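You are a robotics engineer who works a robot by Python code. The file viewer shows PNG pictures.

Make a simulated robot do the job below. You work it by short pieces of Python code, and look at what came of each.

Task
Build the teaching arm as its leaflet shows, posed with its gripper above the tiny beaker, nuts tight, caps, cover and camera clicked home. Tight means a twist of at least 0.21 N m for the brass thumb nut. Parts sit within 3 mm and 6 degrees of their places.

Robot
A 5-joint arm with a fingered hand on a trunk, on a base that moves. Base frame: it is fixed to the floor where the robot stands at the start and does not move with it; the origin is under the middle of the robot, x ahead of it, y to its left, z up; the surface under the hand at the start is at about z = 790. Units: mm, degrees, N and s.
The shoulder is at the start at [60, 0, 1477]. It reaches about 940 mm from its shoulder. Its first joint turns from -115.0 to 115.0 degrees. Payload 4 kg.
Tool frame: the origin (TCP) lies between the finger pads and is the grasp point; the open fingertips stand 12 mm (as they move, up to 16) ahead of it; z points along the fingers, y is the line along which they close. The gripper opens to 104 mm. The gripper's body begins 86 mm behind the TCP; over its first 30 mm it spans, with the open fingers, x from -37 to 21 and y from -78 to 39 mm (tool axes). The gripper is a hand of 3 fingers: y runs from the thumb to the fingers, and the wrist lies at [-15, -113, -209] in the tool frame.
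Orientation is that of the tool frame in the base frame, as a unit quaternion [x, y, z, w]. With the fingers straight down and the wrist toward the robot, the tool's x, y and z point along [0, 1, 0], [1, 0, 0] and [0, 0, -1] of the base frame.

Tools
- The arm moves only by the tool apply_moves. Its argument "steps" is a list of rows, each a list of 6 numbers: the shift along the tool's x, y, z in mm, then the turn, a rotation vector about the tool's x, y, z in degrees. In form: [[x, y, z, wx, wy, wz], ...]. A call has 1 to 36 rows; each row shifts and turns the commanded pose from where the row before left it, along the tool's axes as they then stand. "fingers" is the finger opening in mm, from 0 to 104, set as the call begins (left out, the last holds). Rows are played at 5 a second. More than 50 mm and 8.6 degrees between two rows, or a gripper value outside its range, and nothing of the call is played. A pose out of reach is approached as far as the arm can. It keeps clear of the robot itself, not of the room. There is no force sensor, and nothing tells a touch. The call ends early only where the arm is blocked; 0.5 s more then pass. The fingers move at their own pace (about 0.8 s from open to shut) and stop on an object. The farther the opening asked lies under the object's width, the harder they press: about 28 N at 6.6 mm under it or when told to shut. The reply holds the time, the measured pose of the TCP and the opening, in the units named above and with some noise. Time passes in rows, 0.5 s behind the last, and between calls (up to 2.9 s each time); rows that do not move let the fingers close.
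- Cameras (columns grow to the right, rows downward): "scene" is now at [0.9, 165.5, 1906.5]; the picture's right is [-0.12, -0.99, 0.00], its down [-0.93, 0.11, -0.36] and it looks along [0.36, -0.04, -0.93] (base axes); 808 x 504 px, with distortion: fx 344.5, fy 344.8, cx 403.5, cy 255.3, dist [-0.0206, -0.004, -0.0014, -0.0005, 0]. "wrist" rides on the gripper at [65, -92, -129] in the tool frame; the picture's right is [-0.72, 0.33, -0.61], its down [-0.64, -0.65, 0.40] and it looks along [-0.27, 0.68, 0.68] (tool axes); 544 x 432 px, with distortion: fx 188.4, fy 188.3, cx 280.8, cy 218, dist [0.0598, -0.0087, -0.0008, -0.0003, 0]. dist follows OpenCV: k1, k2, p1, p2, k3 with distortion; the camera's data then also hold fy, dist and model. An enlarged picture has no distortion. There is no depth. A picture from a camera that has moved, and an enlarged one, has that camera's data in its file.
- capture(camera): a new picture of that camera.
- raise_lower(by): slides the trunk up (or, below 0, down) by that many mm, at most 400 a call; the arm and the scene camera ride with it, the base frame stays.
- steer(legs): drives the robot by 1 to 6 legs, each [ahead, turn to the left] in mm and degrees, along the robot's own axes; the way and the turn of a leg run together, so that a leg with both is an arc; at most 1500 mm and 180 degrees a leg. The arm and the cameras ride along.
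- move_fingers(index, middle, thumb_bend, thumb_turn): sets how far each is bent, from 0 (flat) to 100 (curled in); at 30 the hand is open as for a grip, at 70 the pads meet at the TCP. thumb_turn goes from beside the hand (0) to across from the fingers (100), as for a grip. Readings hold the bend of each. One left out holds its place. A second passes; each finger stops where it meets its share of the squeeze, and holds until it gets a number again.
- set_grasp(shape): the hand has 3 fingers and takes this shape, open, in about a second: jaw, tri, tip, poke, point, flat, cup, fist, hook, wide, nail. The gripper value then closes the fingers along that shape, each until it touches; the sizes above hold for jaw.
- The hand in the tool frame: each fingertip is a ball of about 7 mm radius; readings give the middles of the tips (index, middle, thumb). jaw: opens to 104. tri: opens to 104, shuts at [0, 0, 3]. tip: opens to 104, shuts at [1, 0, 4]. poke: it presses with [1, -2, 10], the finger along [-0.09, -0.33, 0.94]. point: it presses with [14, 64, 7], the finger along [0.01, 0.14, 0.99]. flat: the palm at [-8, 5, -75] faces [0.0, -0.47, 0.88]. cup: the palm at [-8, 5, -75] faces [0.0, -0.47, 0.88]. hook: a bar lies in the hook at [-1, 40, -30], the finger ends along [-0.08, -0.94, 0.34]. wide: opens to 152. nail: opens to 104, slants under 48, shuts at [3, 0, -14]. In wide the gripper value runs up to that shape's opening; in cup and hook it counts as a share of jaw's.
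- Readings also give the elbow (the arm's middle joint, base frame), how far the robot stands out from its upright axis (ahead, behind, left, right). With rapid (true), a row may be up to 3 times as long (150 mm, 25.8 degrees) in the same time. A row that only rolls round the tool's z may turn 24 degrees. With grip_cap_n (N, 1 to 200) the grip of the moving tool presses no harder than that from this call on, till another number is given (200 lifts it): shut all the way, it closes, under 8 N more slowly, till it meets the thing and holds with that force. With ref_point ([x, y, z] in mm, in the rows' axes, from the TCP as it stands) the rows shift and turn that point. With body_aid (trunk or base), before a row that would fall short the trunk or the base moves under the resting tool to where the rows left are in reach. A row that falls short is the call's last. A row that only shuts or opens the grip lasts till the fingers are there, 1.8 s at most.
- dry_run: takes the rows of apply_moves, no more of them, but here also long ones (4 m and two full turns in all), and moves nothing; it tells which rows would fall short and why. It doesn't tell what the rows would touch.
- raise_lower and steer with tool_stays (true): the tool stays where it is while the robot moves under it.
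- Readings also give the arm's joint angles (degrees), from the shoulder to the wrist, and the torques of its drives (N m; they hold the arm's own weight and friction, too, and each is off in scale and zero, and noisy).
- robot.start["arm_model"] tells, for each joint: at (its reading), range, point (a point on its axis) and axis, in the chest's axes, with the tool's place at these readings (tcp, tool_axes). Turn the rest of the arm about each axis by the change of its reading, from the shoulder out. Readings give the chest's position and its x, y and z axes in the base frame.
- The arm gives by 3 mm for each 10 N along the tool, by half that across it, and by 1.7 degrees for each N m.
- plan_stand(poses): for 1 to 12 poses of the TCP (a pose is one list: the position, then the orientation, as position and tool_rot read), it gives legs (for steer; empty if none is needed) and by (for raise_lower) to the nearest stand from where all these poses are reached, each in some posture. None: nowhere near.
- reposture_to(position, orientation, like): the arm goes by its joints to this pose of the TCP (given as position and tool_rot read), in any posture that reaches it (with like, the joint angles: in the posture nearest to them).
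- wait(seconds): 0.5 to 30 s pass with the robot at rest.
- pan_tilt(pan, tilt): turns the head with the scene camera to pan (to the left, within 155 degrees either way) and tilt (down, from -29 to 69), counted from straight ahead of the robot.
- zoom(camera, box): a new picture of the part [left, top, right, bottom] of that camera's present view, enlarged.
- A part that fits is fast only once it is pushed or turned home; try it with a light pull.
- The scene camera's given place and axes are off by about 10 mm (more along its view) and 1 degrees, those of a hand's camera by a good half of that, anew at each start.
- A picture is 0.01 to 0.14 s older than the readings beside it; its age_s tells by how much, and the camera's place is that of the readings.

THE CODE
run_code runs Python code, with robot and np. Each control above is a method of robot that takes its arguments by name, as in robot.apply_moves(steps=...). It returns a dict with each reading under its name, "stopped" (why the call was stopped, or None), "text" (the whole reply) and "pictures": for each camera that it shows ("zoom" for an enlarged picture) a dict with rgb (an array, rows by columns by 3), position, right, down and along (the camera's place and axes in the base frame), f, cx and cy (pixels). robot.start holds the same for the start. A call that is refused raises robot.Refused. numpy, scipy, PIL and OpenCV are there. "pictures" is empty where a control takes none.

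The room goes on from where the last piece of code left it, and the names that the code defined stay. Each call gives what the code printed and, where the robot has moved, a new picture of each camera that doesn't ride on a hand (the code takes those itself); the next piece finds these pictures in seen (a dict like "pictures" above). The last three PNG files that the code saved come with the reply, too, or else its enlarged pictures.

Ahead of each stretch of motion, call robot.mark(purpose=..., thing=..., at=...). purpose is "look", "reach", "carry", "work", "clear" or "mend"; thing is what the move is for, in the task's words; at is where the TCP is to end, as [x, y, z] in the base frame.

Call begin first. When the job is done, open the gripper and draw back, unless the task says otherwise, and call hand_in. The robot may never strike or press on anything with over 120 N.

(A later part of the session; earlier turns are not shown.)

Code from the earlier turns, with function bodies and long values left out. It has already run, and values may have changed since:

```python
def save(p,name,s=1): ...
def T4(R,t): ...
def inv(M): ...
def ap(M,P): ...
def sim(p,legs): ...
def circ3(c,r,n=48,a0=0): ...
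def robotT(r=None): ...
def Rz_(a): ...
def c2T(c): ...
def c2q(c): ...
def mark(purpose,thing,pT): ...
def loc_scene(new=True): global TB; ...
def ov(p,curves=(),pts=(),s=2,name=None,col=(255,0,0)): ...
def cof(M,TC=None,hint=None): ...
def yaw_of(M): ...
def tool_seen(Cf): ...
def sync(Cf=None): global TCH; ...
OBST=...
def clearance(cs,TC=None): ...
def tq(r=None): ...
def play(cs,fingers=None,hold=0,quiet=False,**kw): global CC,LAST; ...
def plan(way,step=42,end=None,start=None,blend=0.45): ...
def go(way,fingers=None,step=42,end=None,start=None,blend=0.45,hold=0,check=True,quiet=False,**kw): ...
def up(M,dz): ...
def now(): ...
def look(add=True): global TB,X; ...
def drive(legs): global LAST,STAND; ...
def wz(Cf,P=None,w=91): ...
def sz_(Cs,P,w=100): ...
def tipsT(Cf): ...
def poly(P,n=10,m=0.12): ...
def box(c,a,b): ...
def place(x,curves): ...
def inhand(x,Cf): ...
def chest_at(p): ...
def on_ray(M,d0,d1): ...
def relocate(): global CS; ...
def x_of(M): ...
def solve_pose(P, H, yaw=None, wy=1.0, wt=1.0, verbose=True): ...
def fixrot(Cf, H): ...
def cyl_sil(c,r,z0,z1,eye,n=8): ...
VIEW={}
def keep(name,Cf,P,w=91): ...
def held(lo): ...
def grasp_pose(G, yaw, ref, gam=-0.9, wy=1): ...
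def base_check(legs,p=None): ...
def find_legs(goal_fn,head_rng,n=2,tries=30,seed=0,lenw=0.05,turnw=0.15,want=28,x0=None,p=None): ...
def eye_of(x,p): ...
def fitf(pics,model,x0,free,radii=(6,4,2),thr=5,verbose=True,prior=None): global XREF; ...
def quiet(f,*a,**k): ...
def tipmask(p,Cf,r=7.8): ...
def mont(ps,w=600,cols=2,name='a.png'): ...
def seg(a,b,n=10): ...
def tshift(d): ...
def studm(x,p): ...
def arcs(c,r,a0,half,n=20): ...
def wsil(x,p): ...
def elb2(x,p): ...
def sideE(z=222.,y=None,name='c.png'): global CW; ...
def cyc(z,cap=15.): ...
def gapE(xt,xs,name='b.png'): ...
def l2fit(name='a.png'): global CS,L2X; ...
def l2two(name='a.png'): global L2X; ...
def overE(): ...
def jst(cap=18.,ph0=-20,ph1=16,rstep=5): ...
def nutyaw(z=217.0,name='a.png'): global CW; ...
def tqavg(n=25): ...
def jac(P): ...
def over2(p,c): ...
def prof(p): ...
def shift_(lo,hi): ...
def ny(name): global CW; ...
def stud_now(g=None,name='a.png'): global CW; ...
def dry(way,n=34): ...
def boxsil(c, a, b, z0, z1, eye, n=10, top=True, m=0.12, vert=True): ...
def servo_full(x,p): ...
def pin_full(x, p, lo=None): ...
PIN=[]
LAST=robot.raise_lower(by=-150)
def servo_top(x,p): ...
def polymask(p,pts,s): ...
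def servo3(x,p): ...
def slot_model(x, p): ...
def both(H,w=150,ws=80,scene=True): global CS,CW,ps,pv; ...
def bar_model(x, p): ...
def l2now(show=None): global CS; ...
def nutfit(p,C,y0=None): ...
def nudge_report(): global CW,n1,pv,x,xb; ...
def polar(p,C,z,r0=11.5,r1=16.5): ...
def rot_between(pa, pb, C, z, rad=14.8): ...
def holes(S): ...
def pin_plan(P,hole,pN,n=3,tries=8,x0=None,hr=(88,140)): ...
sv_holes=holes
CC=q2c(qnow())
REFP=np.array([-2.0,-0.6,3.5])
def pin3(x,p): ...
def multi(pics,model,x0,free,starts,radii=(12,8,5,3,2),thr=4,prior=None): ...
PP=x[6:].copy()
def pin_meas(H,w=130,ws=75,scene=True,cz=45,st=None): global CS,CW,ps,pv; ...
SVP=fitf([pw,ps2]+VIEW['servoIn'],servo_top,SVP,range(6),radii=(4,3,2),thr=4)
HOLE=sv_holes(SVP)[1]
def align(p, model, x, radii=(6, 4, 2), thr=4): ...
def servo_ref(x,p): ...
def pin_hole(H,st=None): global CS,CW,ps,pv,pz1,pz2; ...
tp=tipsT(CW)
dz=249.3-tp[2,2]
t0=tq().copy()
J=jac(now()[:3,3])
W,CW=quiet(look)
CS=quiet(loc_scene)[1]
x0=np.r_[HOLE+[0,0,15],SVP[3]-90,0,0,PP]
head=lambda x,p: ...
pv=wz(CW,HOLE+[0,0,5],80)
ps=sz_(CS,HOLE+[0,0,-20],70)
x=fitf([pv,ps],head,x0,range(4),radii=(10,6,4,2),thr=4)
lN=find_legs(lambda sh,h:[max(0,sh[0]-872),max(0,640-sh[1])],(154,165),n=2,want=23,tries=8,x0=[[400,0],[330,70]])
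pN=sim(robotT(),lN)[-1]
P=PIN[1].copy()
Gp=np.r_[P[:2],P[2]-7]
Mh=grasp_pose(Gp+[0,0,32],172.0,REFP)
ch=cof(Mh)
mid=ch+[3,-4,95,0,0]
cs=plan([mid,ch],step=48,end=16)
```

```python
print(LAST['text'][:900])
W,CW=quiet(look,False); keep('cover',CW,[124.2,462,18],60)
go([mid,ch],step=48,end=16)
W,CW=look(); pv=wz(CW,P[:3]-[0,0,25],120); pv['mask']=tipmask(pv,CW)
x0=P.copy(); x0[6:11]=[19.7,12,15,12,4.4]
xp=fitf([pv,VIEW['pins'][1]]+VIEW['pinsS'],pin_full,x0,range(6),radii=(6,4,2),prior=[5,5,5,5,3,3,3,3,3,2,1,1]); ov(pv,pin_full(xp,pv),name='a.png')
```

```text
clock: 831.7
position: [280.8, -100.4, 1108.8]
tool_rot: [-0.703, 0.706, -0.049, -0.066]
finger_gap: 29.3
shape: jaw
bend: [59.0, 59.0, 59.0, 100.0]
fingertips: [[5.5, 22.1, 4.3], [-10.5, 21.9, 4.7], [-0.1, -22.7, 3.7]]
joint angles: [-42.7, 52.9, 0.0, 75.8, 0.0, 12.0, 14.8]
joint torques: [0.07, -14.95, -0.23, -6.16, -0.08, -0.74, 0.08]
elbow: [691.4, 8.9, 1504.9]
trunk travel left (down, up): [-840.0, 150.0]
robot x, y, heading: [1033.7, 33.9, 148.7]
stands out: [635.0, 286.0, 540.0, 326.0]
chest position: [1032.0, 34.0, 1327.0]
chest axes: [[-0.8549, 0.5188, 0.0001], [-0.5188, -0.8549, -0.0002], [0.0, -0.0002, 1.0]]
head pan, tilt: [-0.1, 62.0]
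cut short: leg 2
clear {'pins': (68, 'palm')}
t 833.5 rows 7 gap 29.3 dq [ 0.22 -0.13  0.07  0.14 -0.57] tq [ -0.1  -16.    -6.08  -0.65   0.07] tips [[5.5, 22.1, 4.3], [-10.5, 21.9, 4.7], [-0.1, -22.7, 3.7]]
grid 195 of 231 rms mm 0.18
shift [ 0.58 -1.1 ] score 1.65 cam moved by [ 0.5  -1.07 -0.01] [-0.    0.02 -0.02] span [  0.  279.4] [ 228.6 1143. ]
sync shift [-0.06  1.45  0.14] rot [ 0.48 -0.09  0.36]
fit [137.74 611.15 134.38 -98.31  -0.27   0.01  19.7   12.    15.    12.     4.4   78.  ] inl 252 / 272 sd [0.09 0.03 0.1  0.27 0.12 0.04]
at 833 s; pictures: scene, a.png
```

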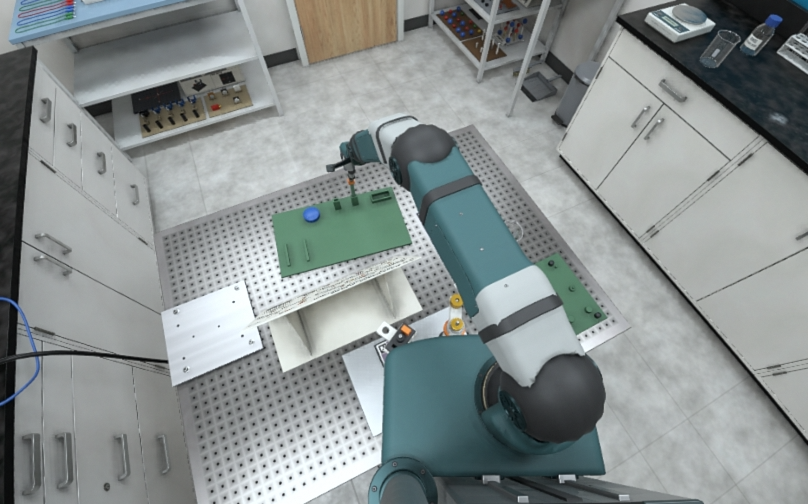

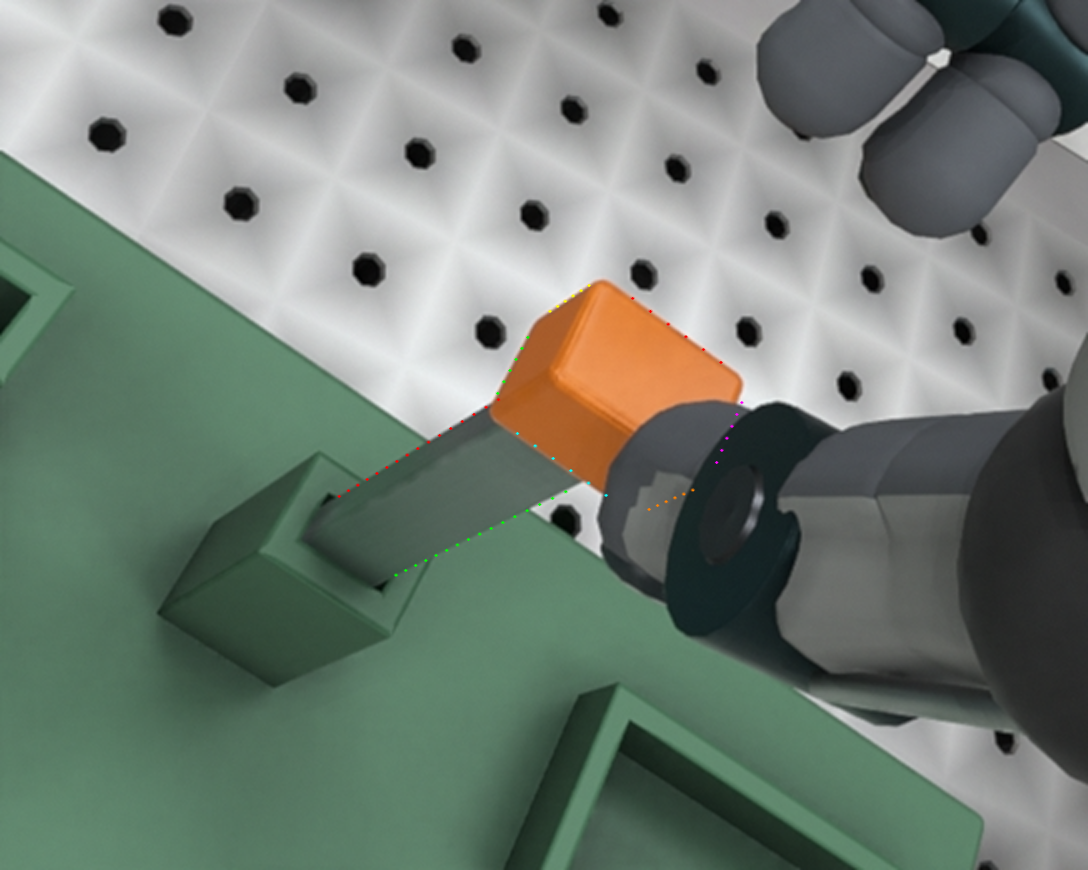

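```python
REFP=np.array([-1.6,-1.4,3.5]); Gp=np.r_[xp[:2],xp[2]-7.0]
Mg=grasp_pose(Gp+[0.5,0,1.2],171.5,REFP)
go([Mg],step=14,end=6,quiet=True)
W,CW=quiet(look,False); e=Gp-ap(tool_seen(CW),REFP); print('to trim',e,yaw_of(tool_seen(CW))); assert np.abs(e).max()<3
play([CC,cof(tshift(e))],fingers=0,hold=4,grip_cap_n=8.0)
W,CW=look(False); print('tips',tipsT(CW))
pv=wz(CW,P[:3]-[0,0,15],120); pv['mask']=tipmask(pv,CW); CS=quiet(loc_scene)[1]; ps=sz_(CS,P[:3]-[0,0,35],50); ps['mask']=tipmask(ps,CW,9)
x=fitf([pv,ps],pin_full,xp,range(6),radii=(8,5,3,2),thr=4,prior=[3,3,.3,3,1,1,1,1,1,1,1,1]); ov(pv,pin_full(x,pv),name='a.png'); Hp=fixrot(CW,inhand(x,CW)); print(x_of(Hp))
HOLE=sv_holes(SVP)[0]; Mq=T4(Rz_(SVP[3]-90+1.0),HOLE+[0,0,128])@inv(Hp)
lB=find_legs(on_ray(Mq,450,630),(88,140),n=3,want=22,tries=4,x0=[[-310,-49],[-350,-23],[-130,40]]); pq=sim(robotT(),lB)[-1]; cq=cof(up(Mq,85),chest_at(pq)); print(cq,c2q(cq),(TCH@c2T(cq))[:3,3])
```

```text
lean 6.9
to trim [-2.24  0.27 -1.35] 171.84341793880415
t 836.1 rows 5 gap 9.6 dq [ 0.17 -0.52  1.01 -0.45 -0.57] tq [ -0.13 -16.62  -5.76  -0.84   0.1 ] tips [[6.3, 11.2, 4.7], [-10.5, 10.9, 4.4], [-0.2, -12.3, 3.8]]
grid 185 of 226 rms mm 0.16
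shift [1.53 0.91] score 1.61 cam moved by [ 1.03  0.61 -0.21] [ 0.09 -0.13  0.03] span [ -0.  279.4] [ 228.6 1143. ]
sync shift [ 2.73  1.08 -0.29] rot [ 0.46 -0.13  0.37]
tips [[125.07 605.05 126.7 ]
 [127.72 621.57 125.1 ]
 [149.26 608.22 126.52]]
fit [137.8  610.99 134.56 -99.94  -0.05   0.23  19.7   12.    15.    12.     4.4   78.  ] inl 65 / 136 sd [0.23 0.09 0.14 0.51 0.25 0.07]
[  -0.4    -0.43   -4.15 -178.49   -0.68 -172.84]
legs [[-236.3, -40.0], [-262.6, -24.3], [-254.2, -2.3]] ({'leg': 22, 'column': 42, 'bench': 22}, array([1139.92,  -63.68,   87.97])) miss [-0.11  0.  ]
[ 42.07 574.91  87.02 141.56  11.55] [-42.07  40.67  79.52  21.38  11.55] [212.59 415.79 421.07]
at 836 s; pictures: scene, a.png
```

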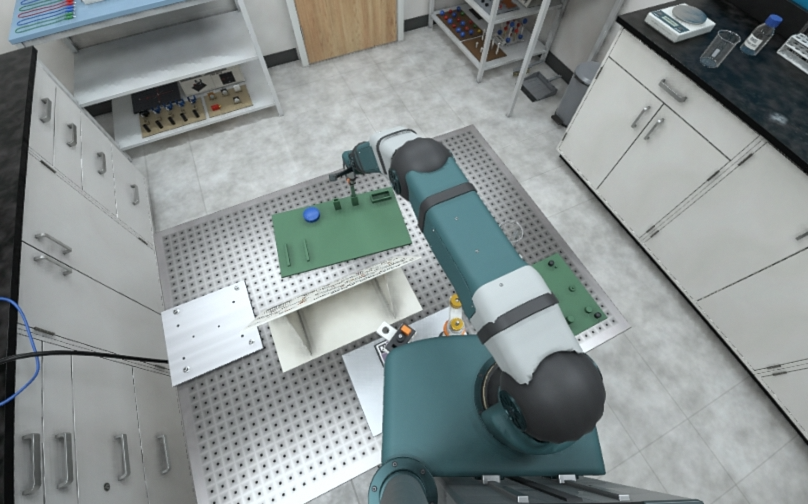

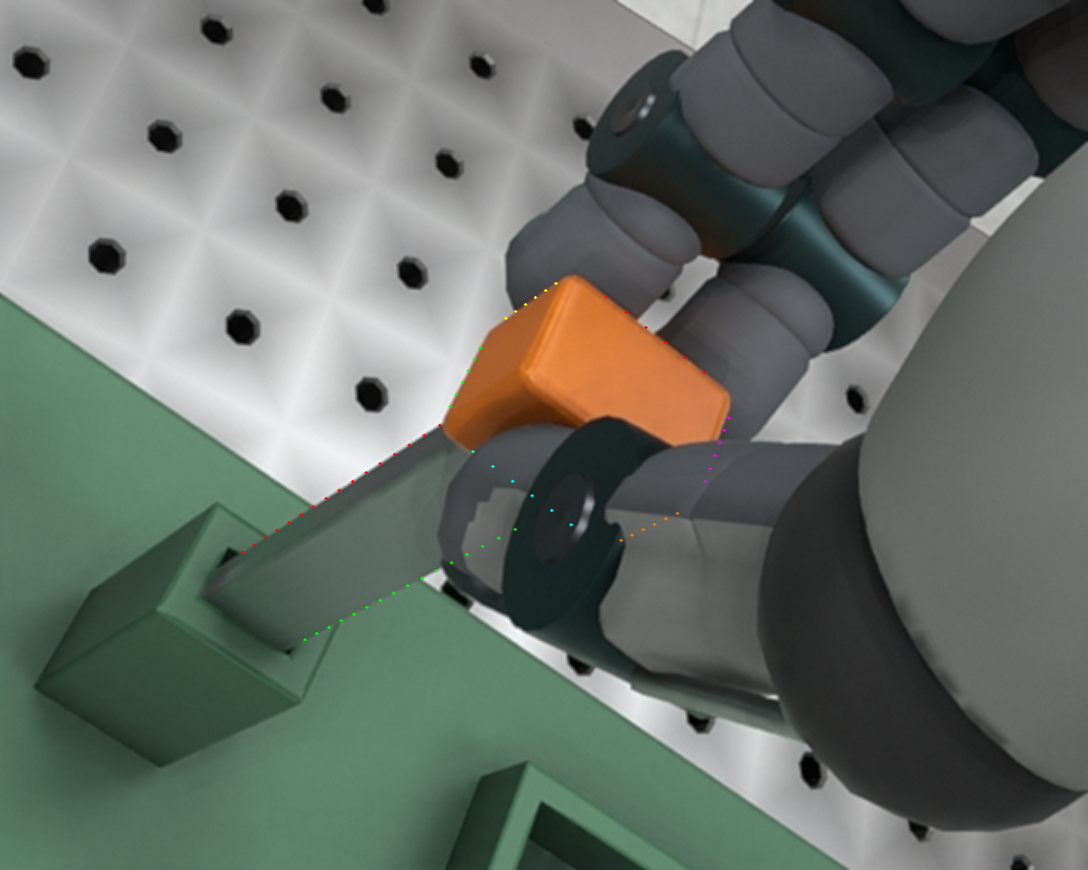

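```python
mark('carry','finger pin 2',Mq[:3,3])
a=cof(tshift([0,0,62])); b=cof(tshift([2,0,170]))
cs=plan([a,b,cq],step=44,start=8,end=25); play(cs); held(4); del OBST['pins']
W,CW=quiet(look)
x,Hp=pin_meas(Hp,st=[np.array([0,0,0,0,a_,b_]) for a_ in (-1.5,0,1.5) for b_ in (-1,0,1)]); print(x_of(Hp))
Mq=T4(Rz_(SVP[3]-90+1.0),HOLE+[0,0,128])@inv(Hp)
lB=find_legs(on_ray(Mq,450,630),(88,140),n=3,want=22,tries=4,x0=lB); pq=sim(robotT(),lB)[-1]; print(cof(up(Mq,85),chest_at(pq)),CC)
```

```text
t 838.8 rows 11 gap 8.9 dq [ 0.07 -0.37  0.58  0.12 -0.35] tq [ -0.99 -13.8   -6.89  -0.72   0.13] tips [[6.3, 11.2, 4.7], [-10.5, 10.9, 4.4], [0.0, -13.3, 2.6]]
fit [211.54 416.22 422.52 -84.33   2.08  -1.18  19.7   12.    15.    11.95   4.39 126.  ] inl 153 / 216 sd [0.13 0.03 0.08 0.31 0.08 0.03]
tip [216.34 414.09 296.63]
[  -0.79    0.61   -3.03 -177.84   -2.69 -174.  ]
legs [[-280.0, -45.8], [-317.5, -24.0], [-199.7, 31.1]] ({'leg': 21, 'column': 43, 'bench': 21}, array([1178.77, -101.2 ,  115.93])) miss [-0.31  0.  ]
[ 12.7  607.97  86.16 139.73   9.16] [ 42.07 574.91  87.02 141.56  11.55]
at 839 s; pictures: scene, a.png, b.png
```

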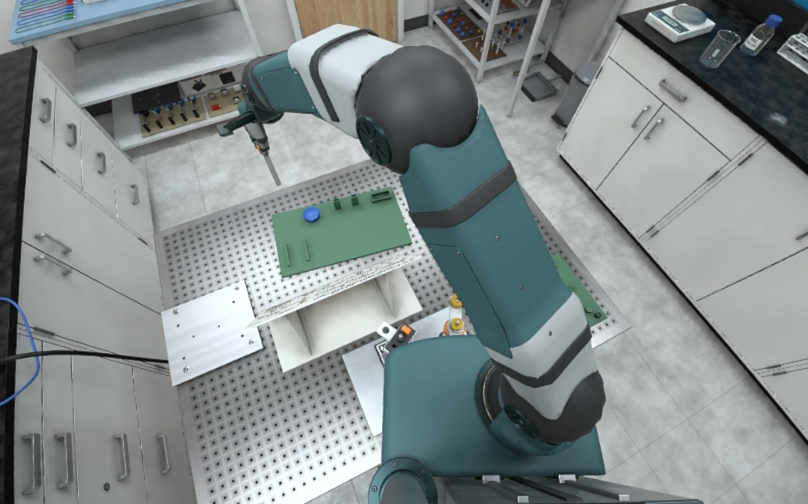

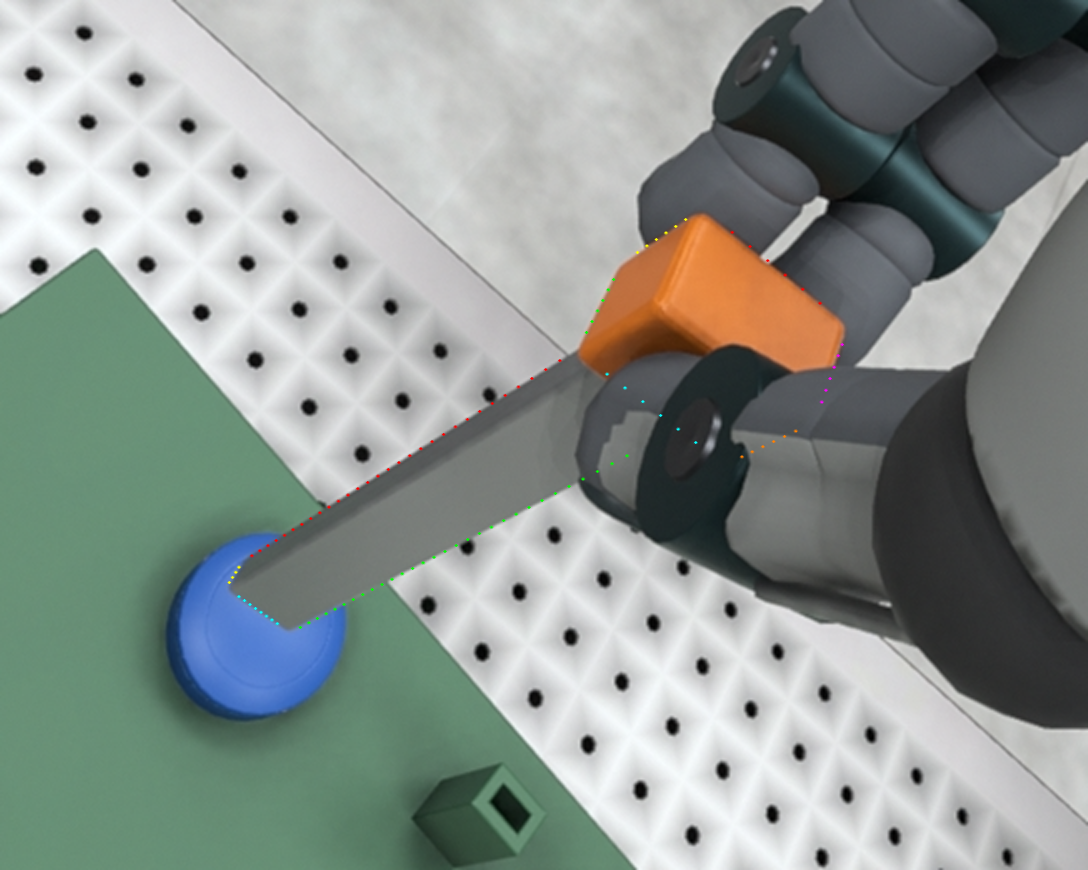

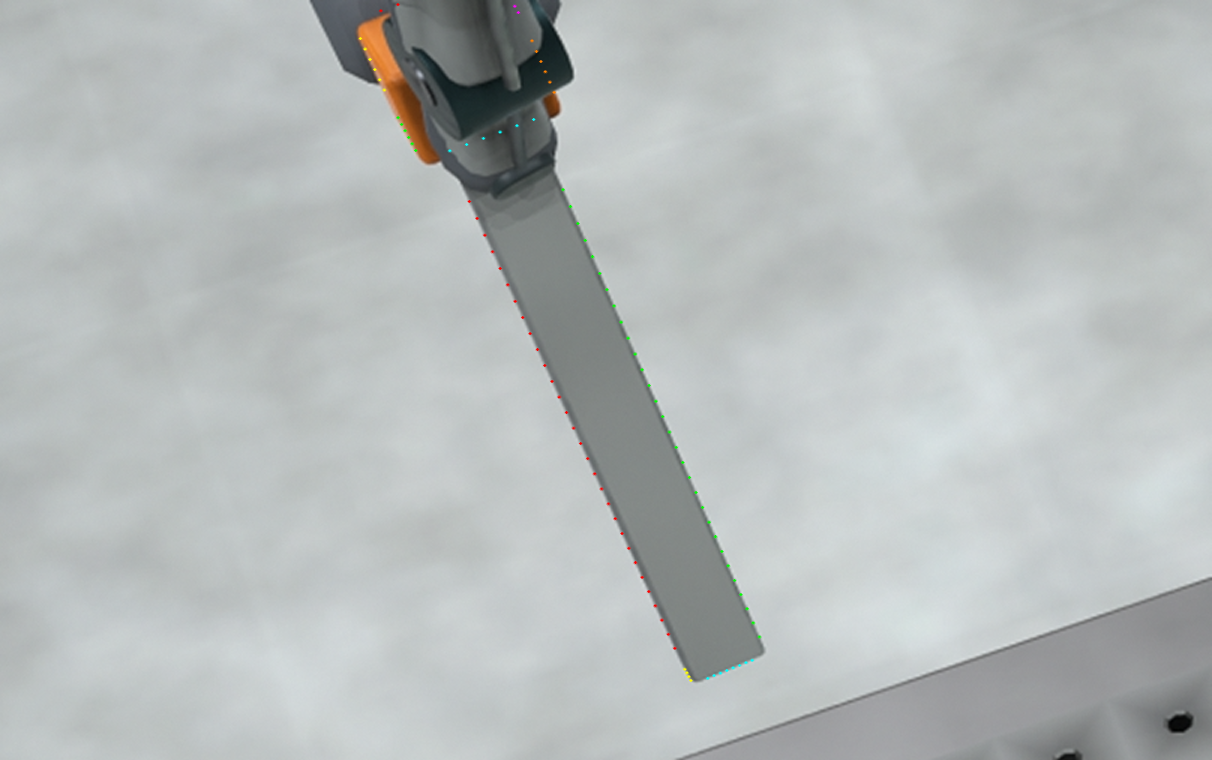

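```python
lB=np.array([[-236.3,-40.0],[-262.6,-24.3],[-254.2,-2.3]]); print(base_check(lB))
mark('carry','finger pin 2',Mq[:3,3])
drive(lB); held(4); quiet(relocate); print(robotT())
x,Hp=pin_meas(Hp,st=[np.array([0,0,0,0,a_,b_]) for a_ in (-1,0,1) for b_ in (-.7,0,.7)]); print(x_of(Hp))
pw=wz(CW,SVP[:3],70); ps2=sz_(CS,SVP[:3],40)
def servo_ref(x,p):
    a,b,t,hx,ha,hb,zs,rs=x[6:14]; eye=eye_of(x,p); rb,zb=x[17:19]
    return place(x[:6],poly(box([hx,0,0],ha,hb),6,0.2)+[circ3([0,0,zs],rs,16)]+cyl_sil([0,0],rb,2,zb-2,eye,6)+[seg([2,sg*b/2,-0.3],[32,sg*b/2,-0.3],10) for sg in (-1,1)])
sv=fitf([pw,ps2],servo_ref,SVP,[0,1,3],radii=(6,4,3,2),thr=4); mont([ov(pw,servo_ref(sv,pw)),ov(ps2,servo_ref(sv,ps2))],w=750,name='c.png')
Ht=Hp@T4(np.eye(3),[0,0,-126]); M=solve_pose(HOLE+[0,0,8],Ht,SVP[3]-90,wy=0.5); print(cof(M),HOLE,sv_holes(sv)[0])
```

```text
({'leg': 22, 'column': 42, 'bench': 22}, array([1139.95,  -64.07,   88.01]))
t 844.2 None {} [1138.79  -59.64   88.42]
robot [1138.98  -59.36   88.41] res [[ 0.01  0.01  0.04  0.75 -1.42  1.25]
 [-0.01  0.02  0.04  0.34 -0.76 -1.52]]
[1138.98  -59.36   88.41]
fit [ 674.75  512.48  426.28 -150.95    1.77   -0.27   19.7    12.     15.     11.95    4.39  126.  ] inl 130 / 216 sd [0.1  0.19 0.1  0.37 0.13 0.04]
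tip [676.11 508.79 300.34]
[   1.42   -1.64   -6.97 -177.46   -2.33 -173.09]
fit [668.01 533.69 212.25 -61.47  -0.33   0.33  69.57  32.65  12.51  21.01   7.18  12.78  25.09   2.88  57.52  21.73  55.89   8.82  15.  ] inl 81 / 144 sd [0.03 0.03 0.12]
part [ 678.22  515.52  220.13 -150.9     0.05   -0.24] hand tilt [ 7.04 -2.59]
[ 41.67 569.26   3.41 139.88  10.96] [678.22 515.52 212.13] [678.04 515.24 212.13]
at 844 s; pictures: scene, a.png, b.png, c.png
```

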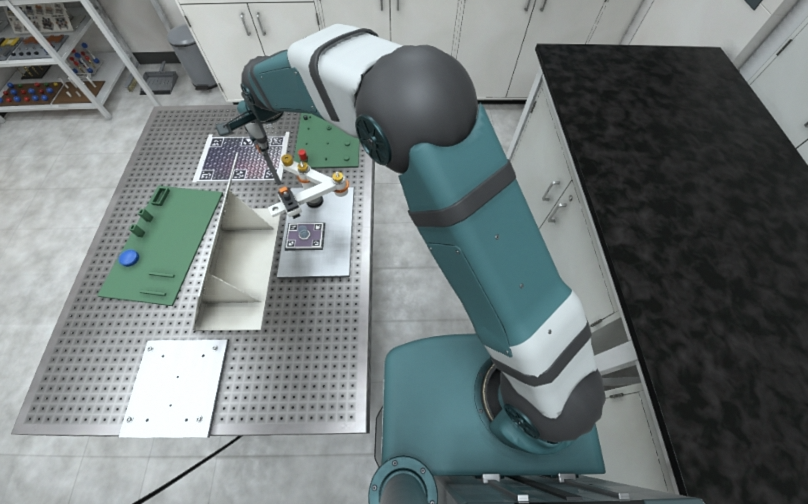

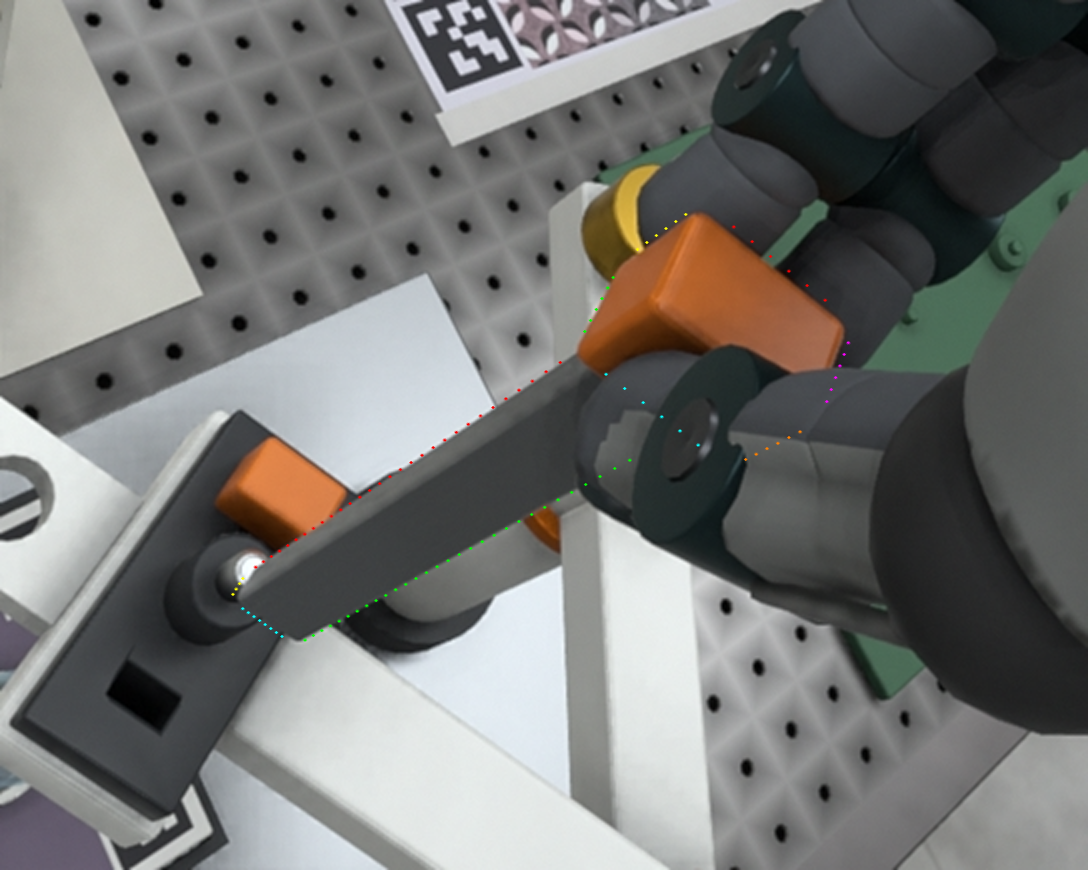

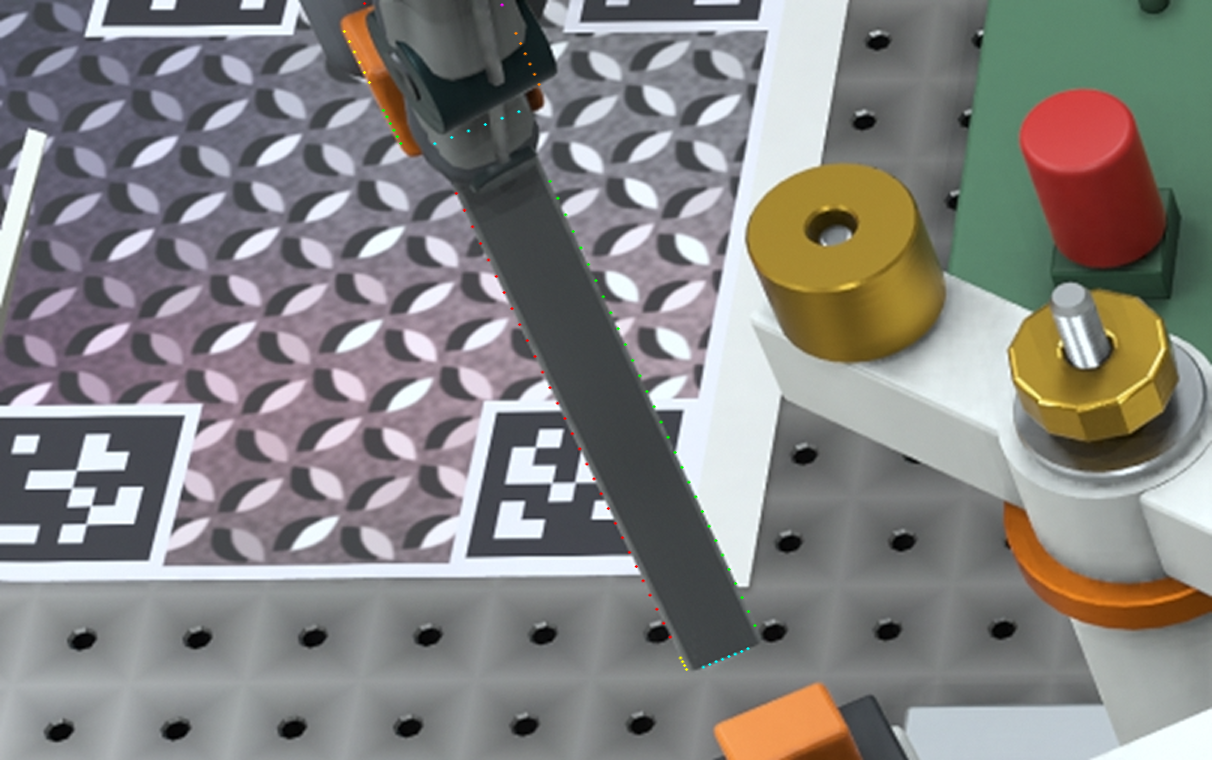

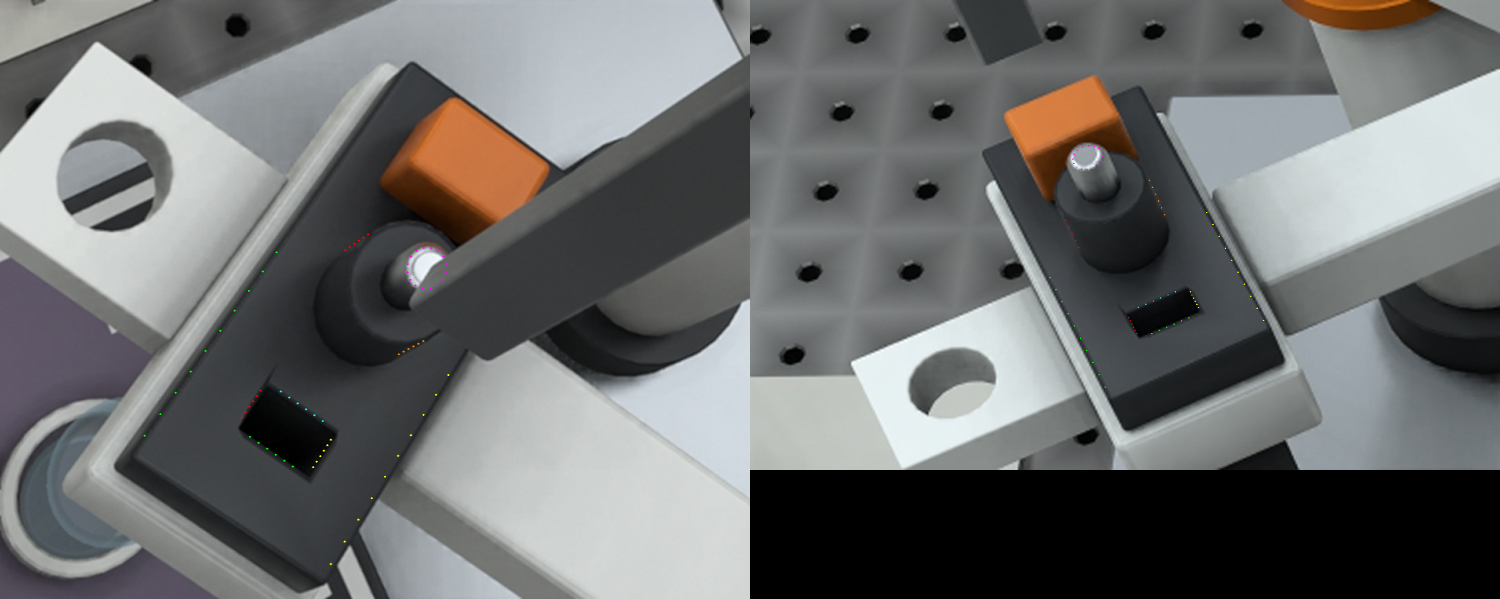

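```python
Hp[:3,3]=[-0.2,0.0,-4.1]; Ht=Hp@T4(np.eye(3),[0,0,-126]); M=solve_pose(HOLE+[0,0,7],Ht,SVP[3]-90,wy=0.35)
go([up(M,40),M],step=25,end=6)
x,Hp=pin_hole(Hp,st=[np.array([0,0,0,0,a_,b_]) for a_ in (-.7,0,.7) for b_ in (-.5,0,.5)]); print(x_of(Hp))
```

```text
part [ 678.22  515.52  219.13 -150.66    0.03   -0.16] hand tilt [ 6.96 -2.6 ]
clear {}
t 845.6 rows 5 gap 9.3 dq [ 0.12 -0.39  0.93 -0.02 -0.24] tq [  0.01 -14.42  -5.91  -0.88   0.09] tips [[6.3, 11.2, 4.7], [-11.2, 10.2, 4.9], [0.7, -11.3, 1.7]]
align [-0.1  0. ]
align [-0.44  0.2 ]
fit [ 680.37  514.64  346.35 -150.45   -0.05   -0.12   19.7    12.     15.     11.95    4.39  126.  ] inl 240 / 432 sd [0.04 0.11 0.08 0.26 0.06 0.03]
tip rel. hole (wide, thin, up) [-1.21  1.7   8.22] yaw err 1.1
[   0.89   -1.34   -6.02 -177.69   -2.28 -173.06]
at 846 s; pictures: scene, a.png, b.png, c.png
```

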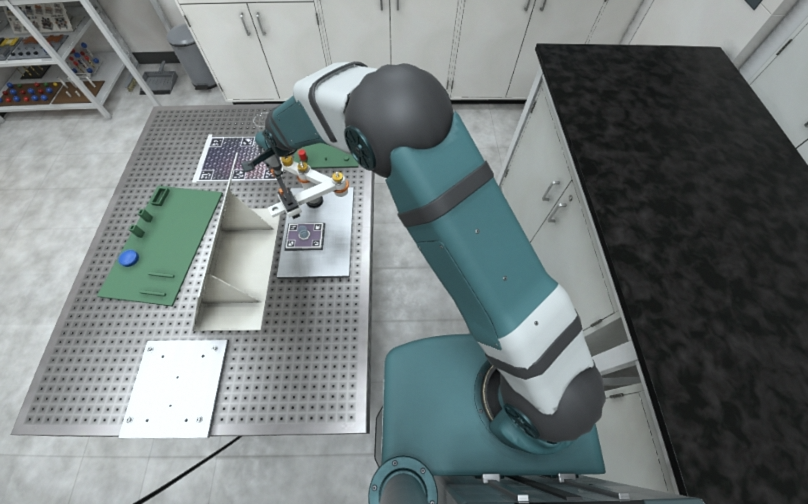

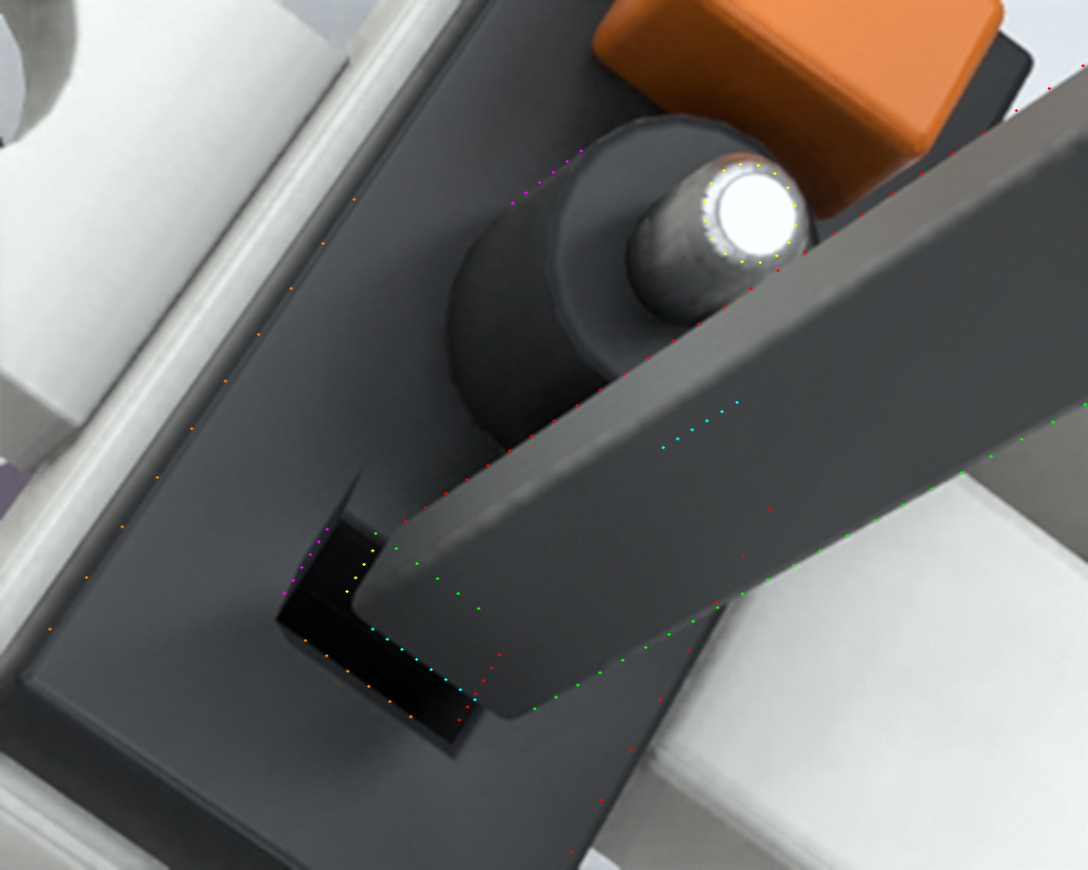

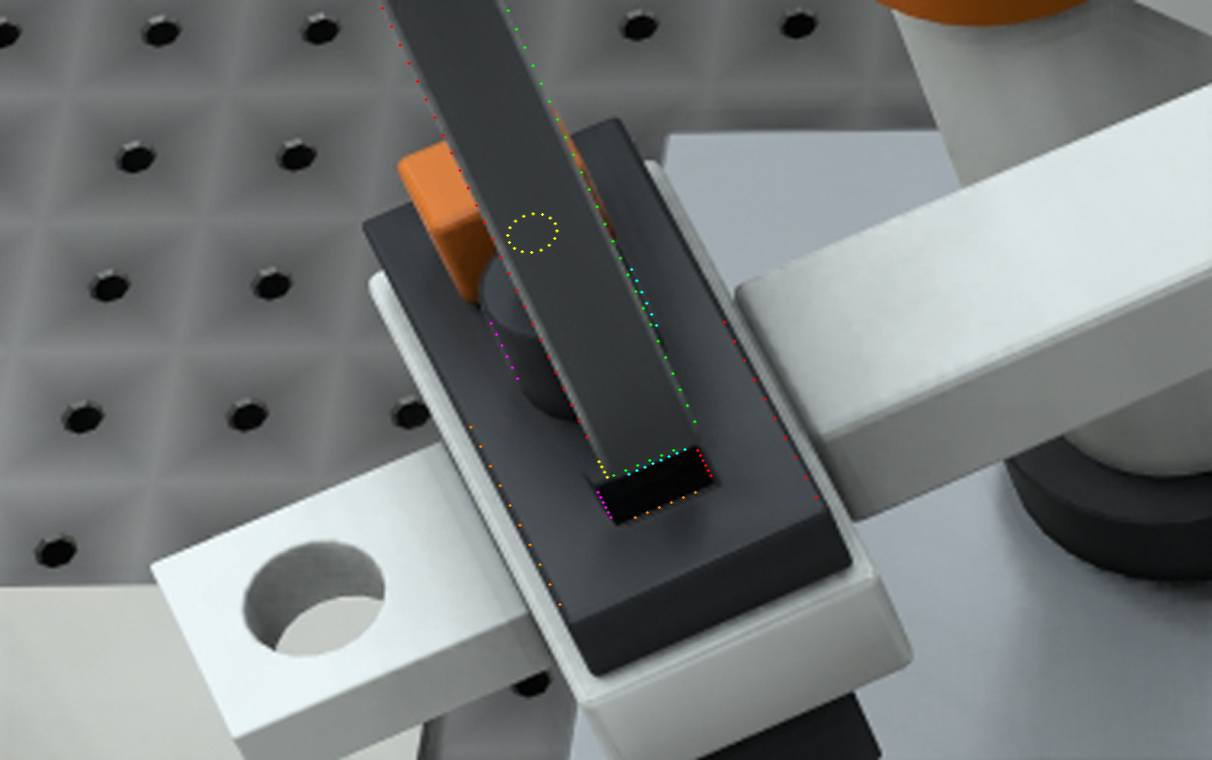

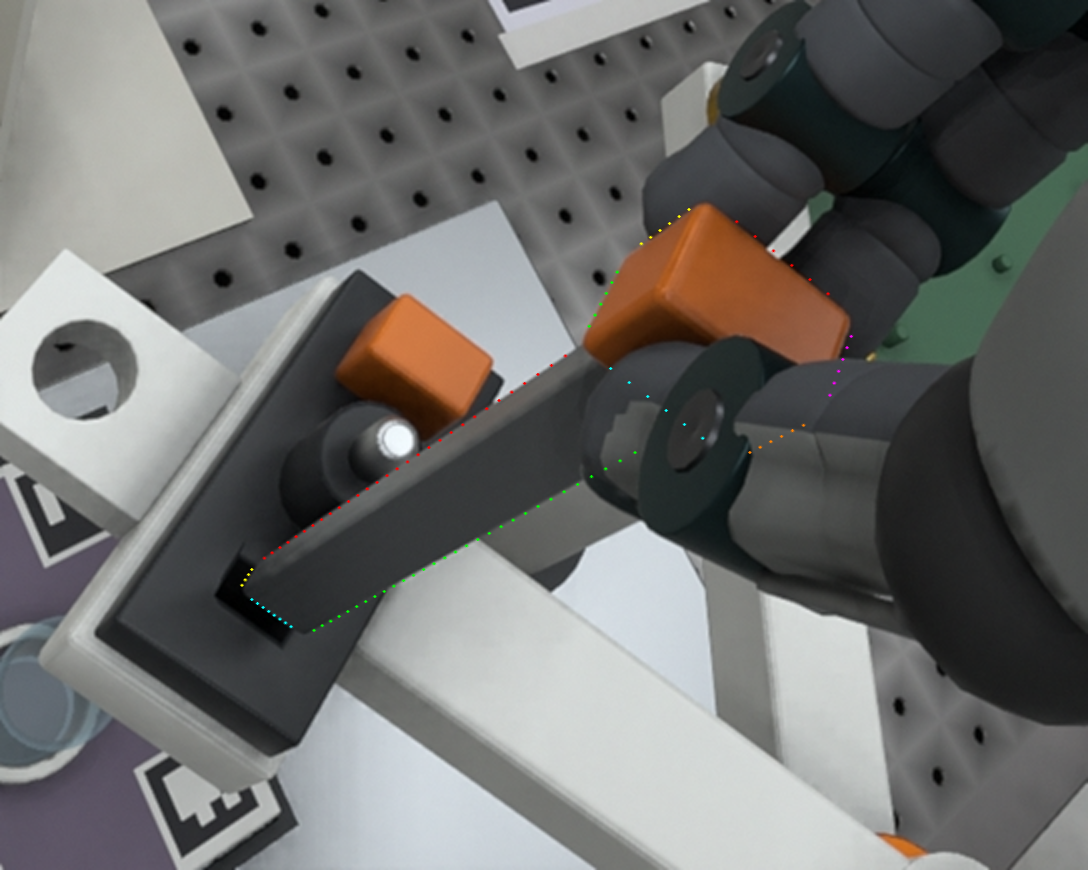

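```python
tip=place(x[:6],[[[0,0,-126]]])[0][0]; dd=HOLE+[0,0,2.0]-tip
play([CC]+[cof(tshift(dd*k)) for k in ([.8,.8,.55],[1,1,1])],quiet=True); print(LAST['fingertips'],LAST['finger_gap'])
x,Hp=pin_hole(Hp)
```

```text
[[6.3, 11.2, 4.7], [-11.2, 10.2, 4.9], [0.7, -11.3, 1.7]] 9.3
align [-0.11  0.05]
align [-0.12  0.02]
fit [ 677.53  513.95  340.96 -150.15   -0.41   -0.03   19.7    12.     15.     11.95    4.39  126.  ] inl 242 / 432 sd [0.04 0.13 0.11 0.3  0.07 0.03]
tip rel. hole (wide, thin, up) [1.44 0.16 2.83] yaw err 1.4
at 846 s; pictures: scene, a.png, b.png, c.png
```

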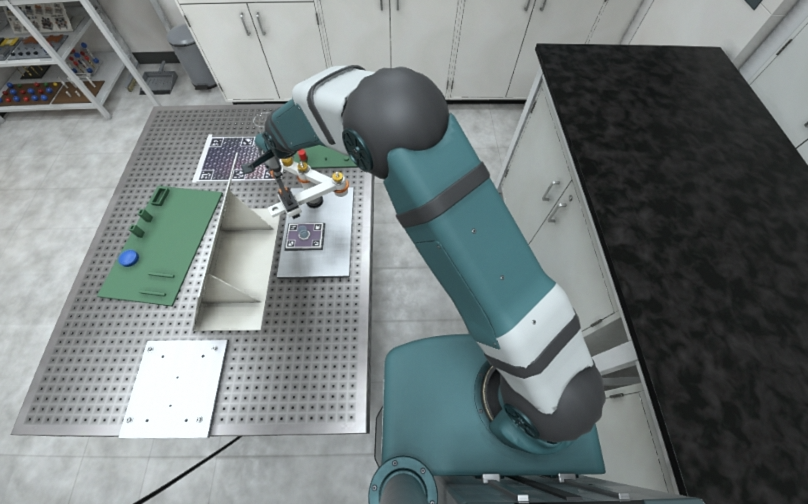

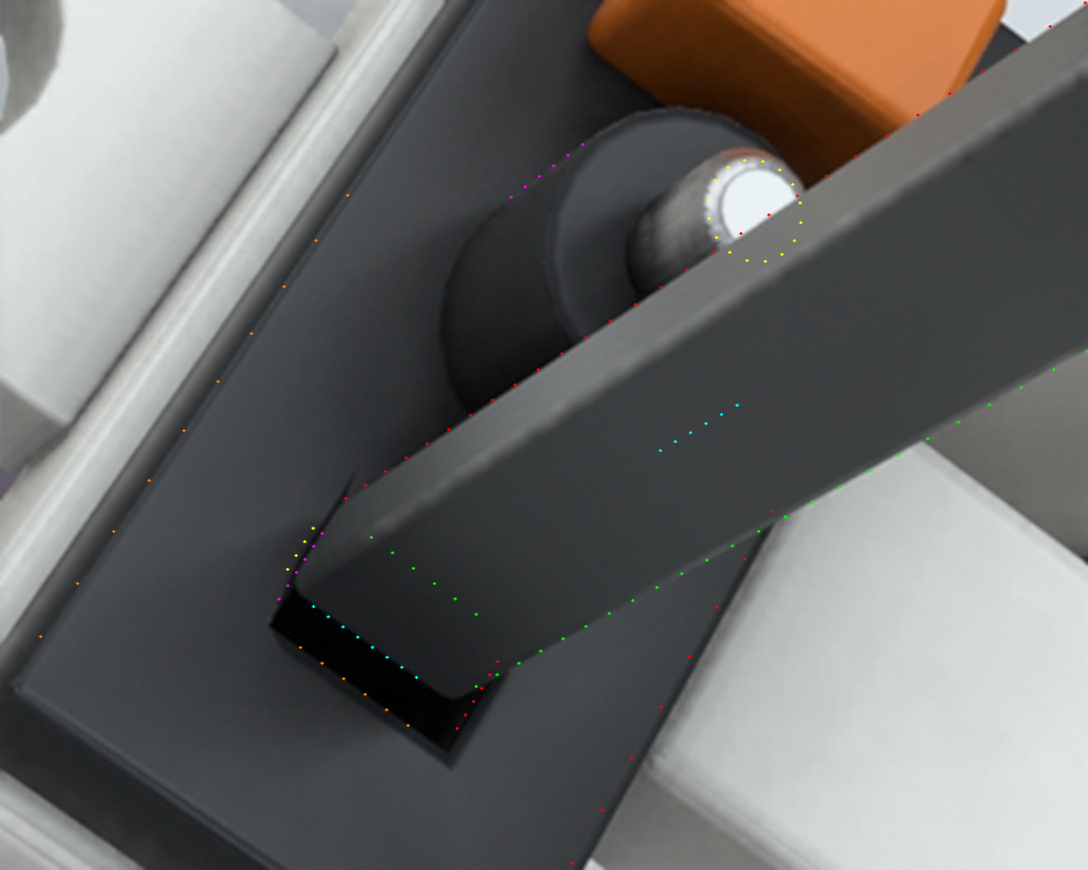

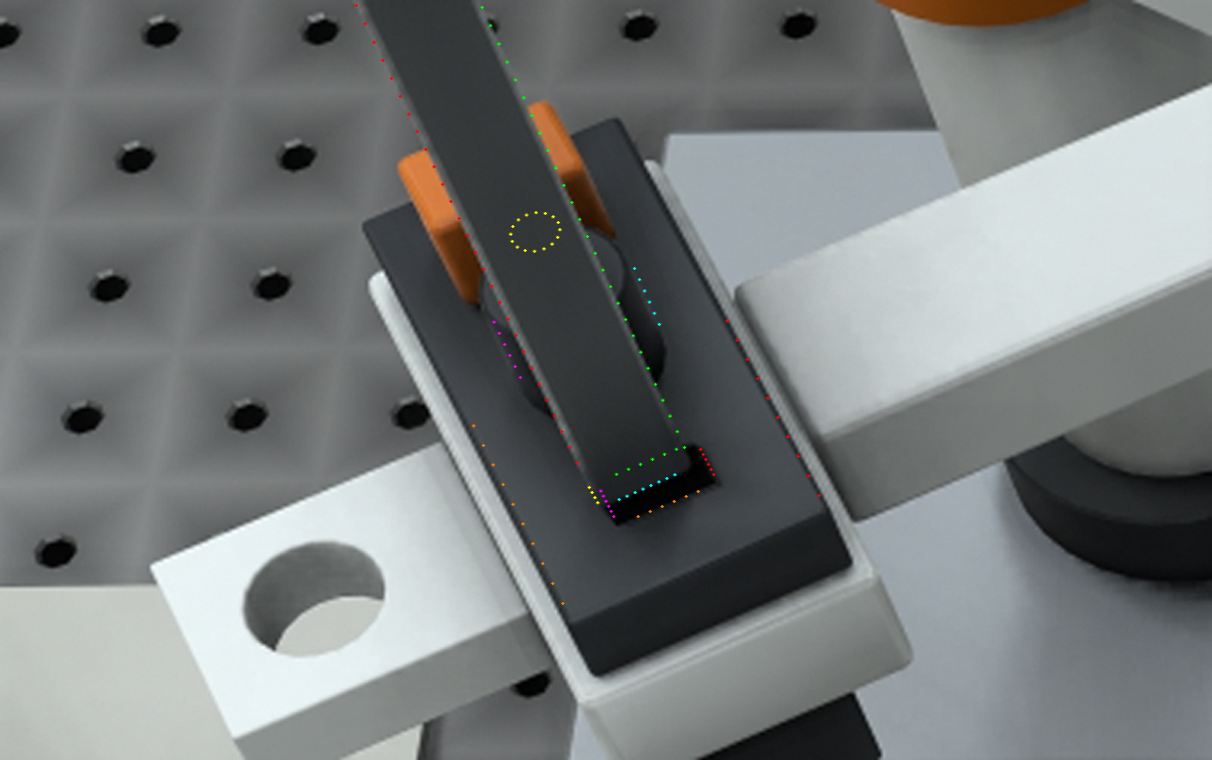

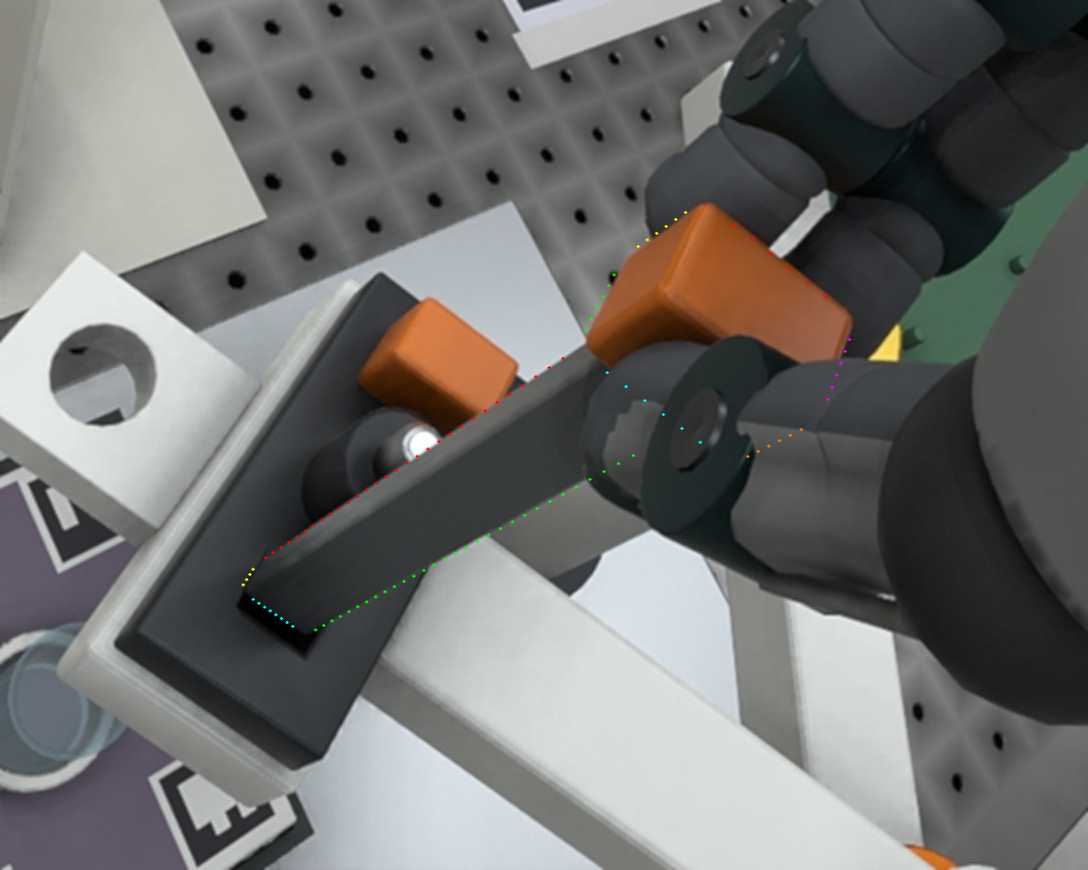

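```python
tip=place(x[:6],[[[0,0,-126]]])[0][0]; dd=(HOLE-tip)*0.9; dd[2]=0
play([CC]+[cof(tshift(dd+[0,0,z_])) for z_ in (-0.3,-1.0,-2.2,-4.2,-6.5)],quiet=True); print(LAST['fingertips'],LAST['finger_gap'],tq())
x,Hp=pin_hole(Hp)
```

```text
[[6.3, 11.2, 4.7], [-11.2, 10.2, 4.9], [0.7, -11.3, 1.7]] 9.3 [ -0.25 -14.59  -6.11  -0.85   0.13]
align [-0.11 -0.02]
align [0.11 0.01]
fit [ 677.73  514.31  337.48 -149.71    0.4     0.04   19.7    12.     15.     11.95    4.39  126.  ] inl 228 / 432 sd [0.05 0.11 0.1  0.29 0.07 0.03]
tip rel. hole (wide, thin, up) [ 0.88  1.69 -0.64] yaw err 1.9
at 848 s; pictures: scene, a.png, b.png, c.png
```

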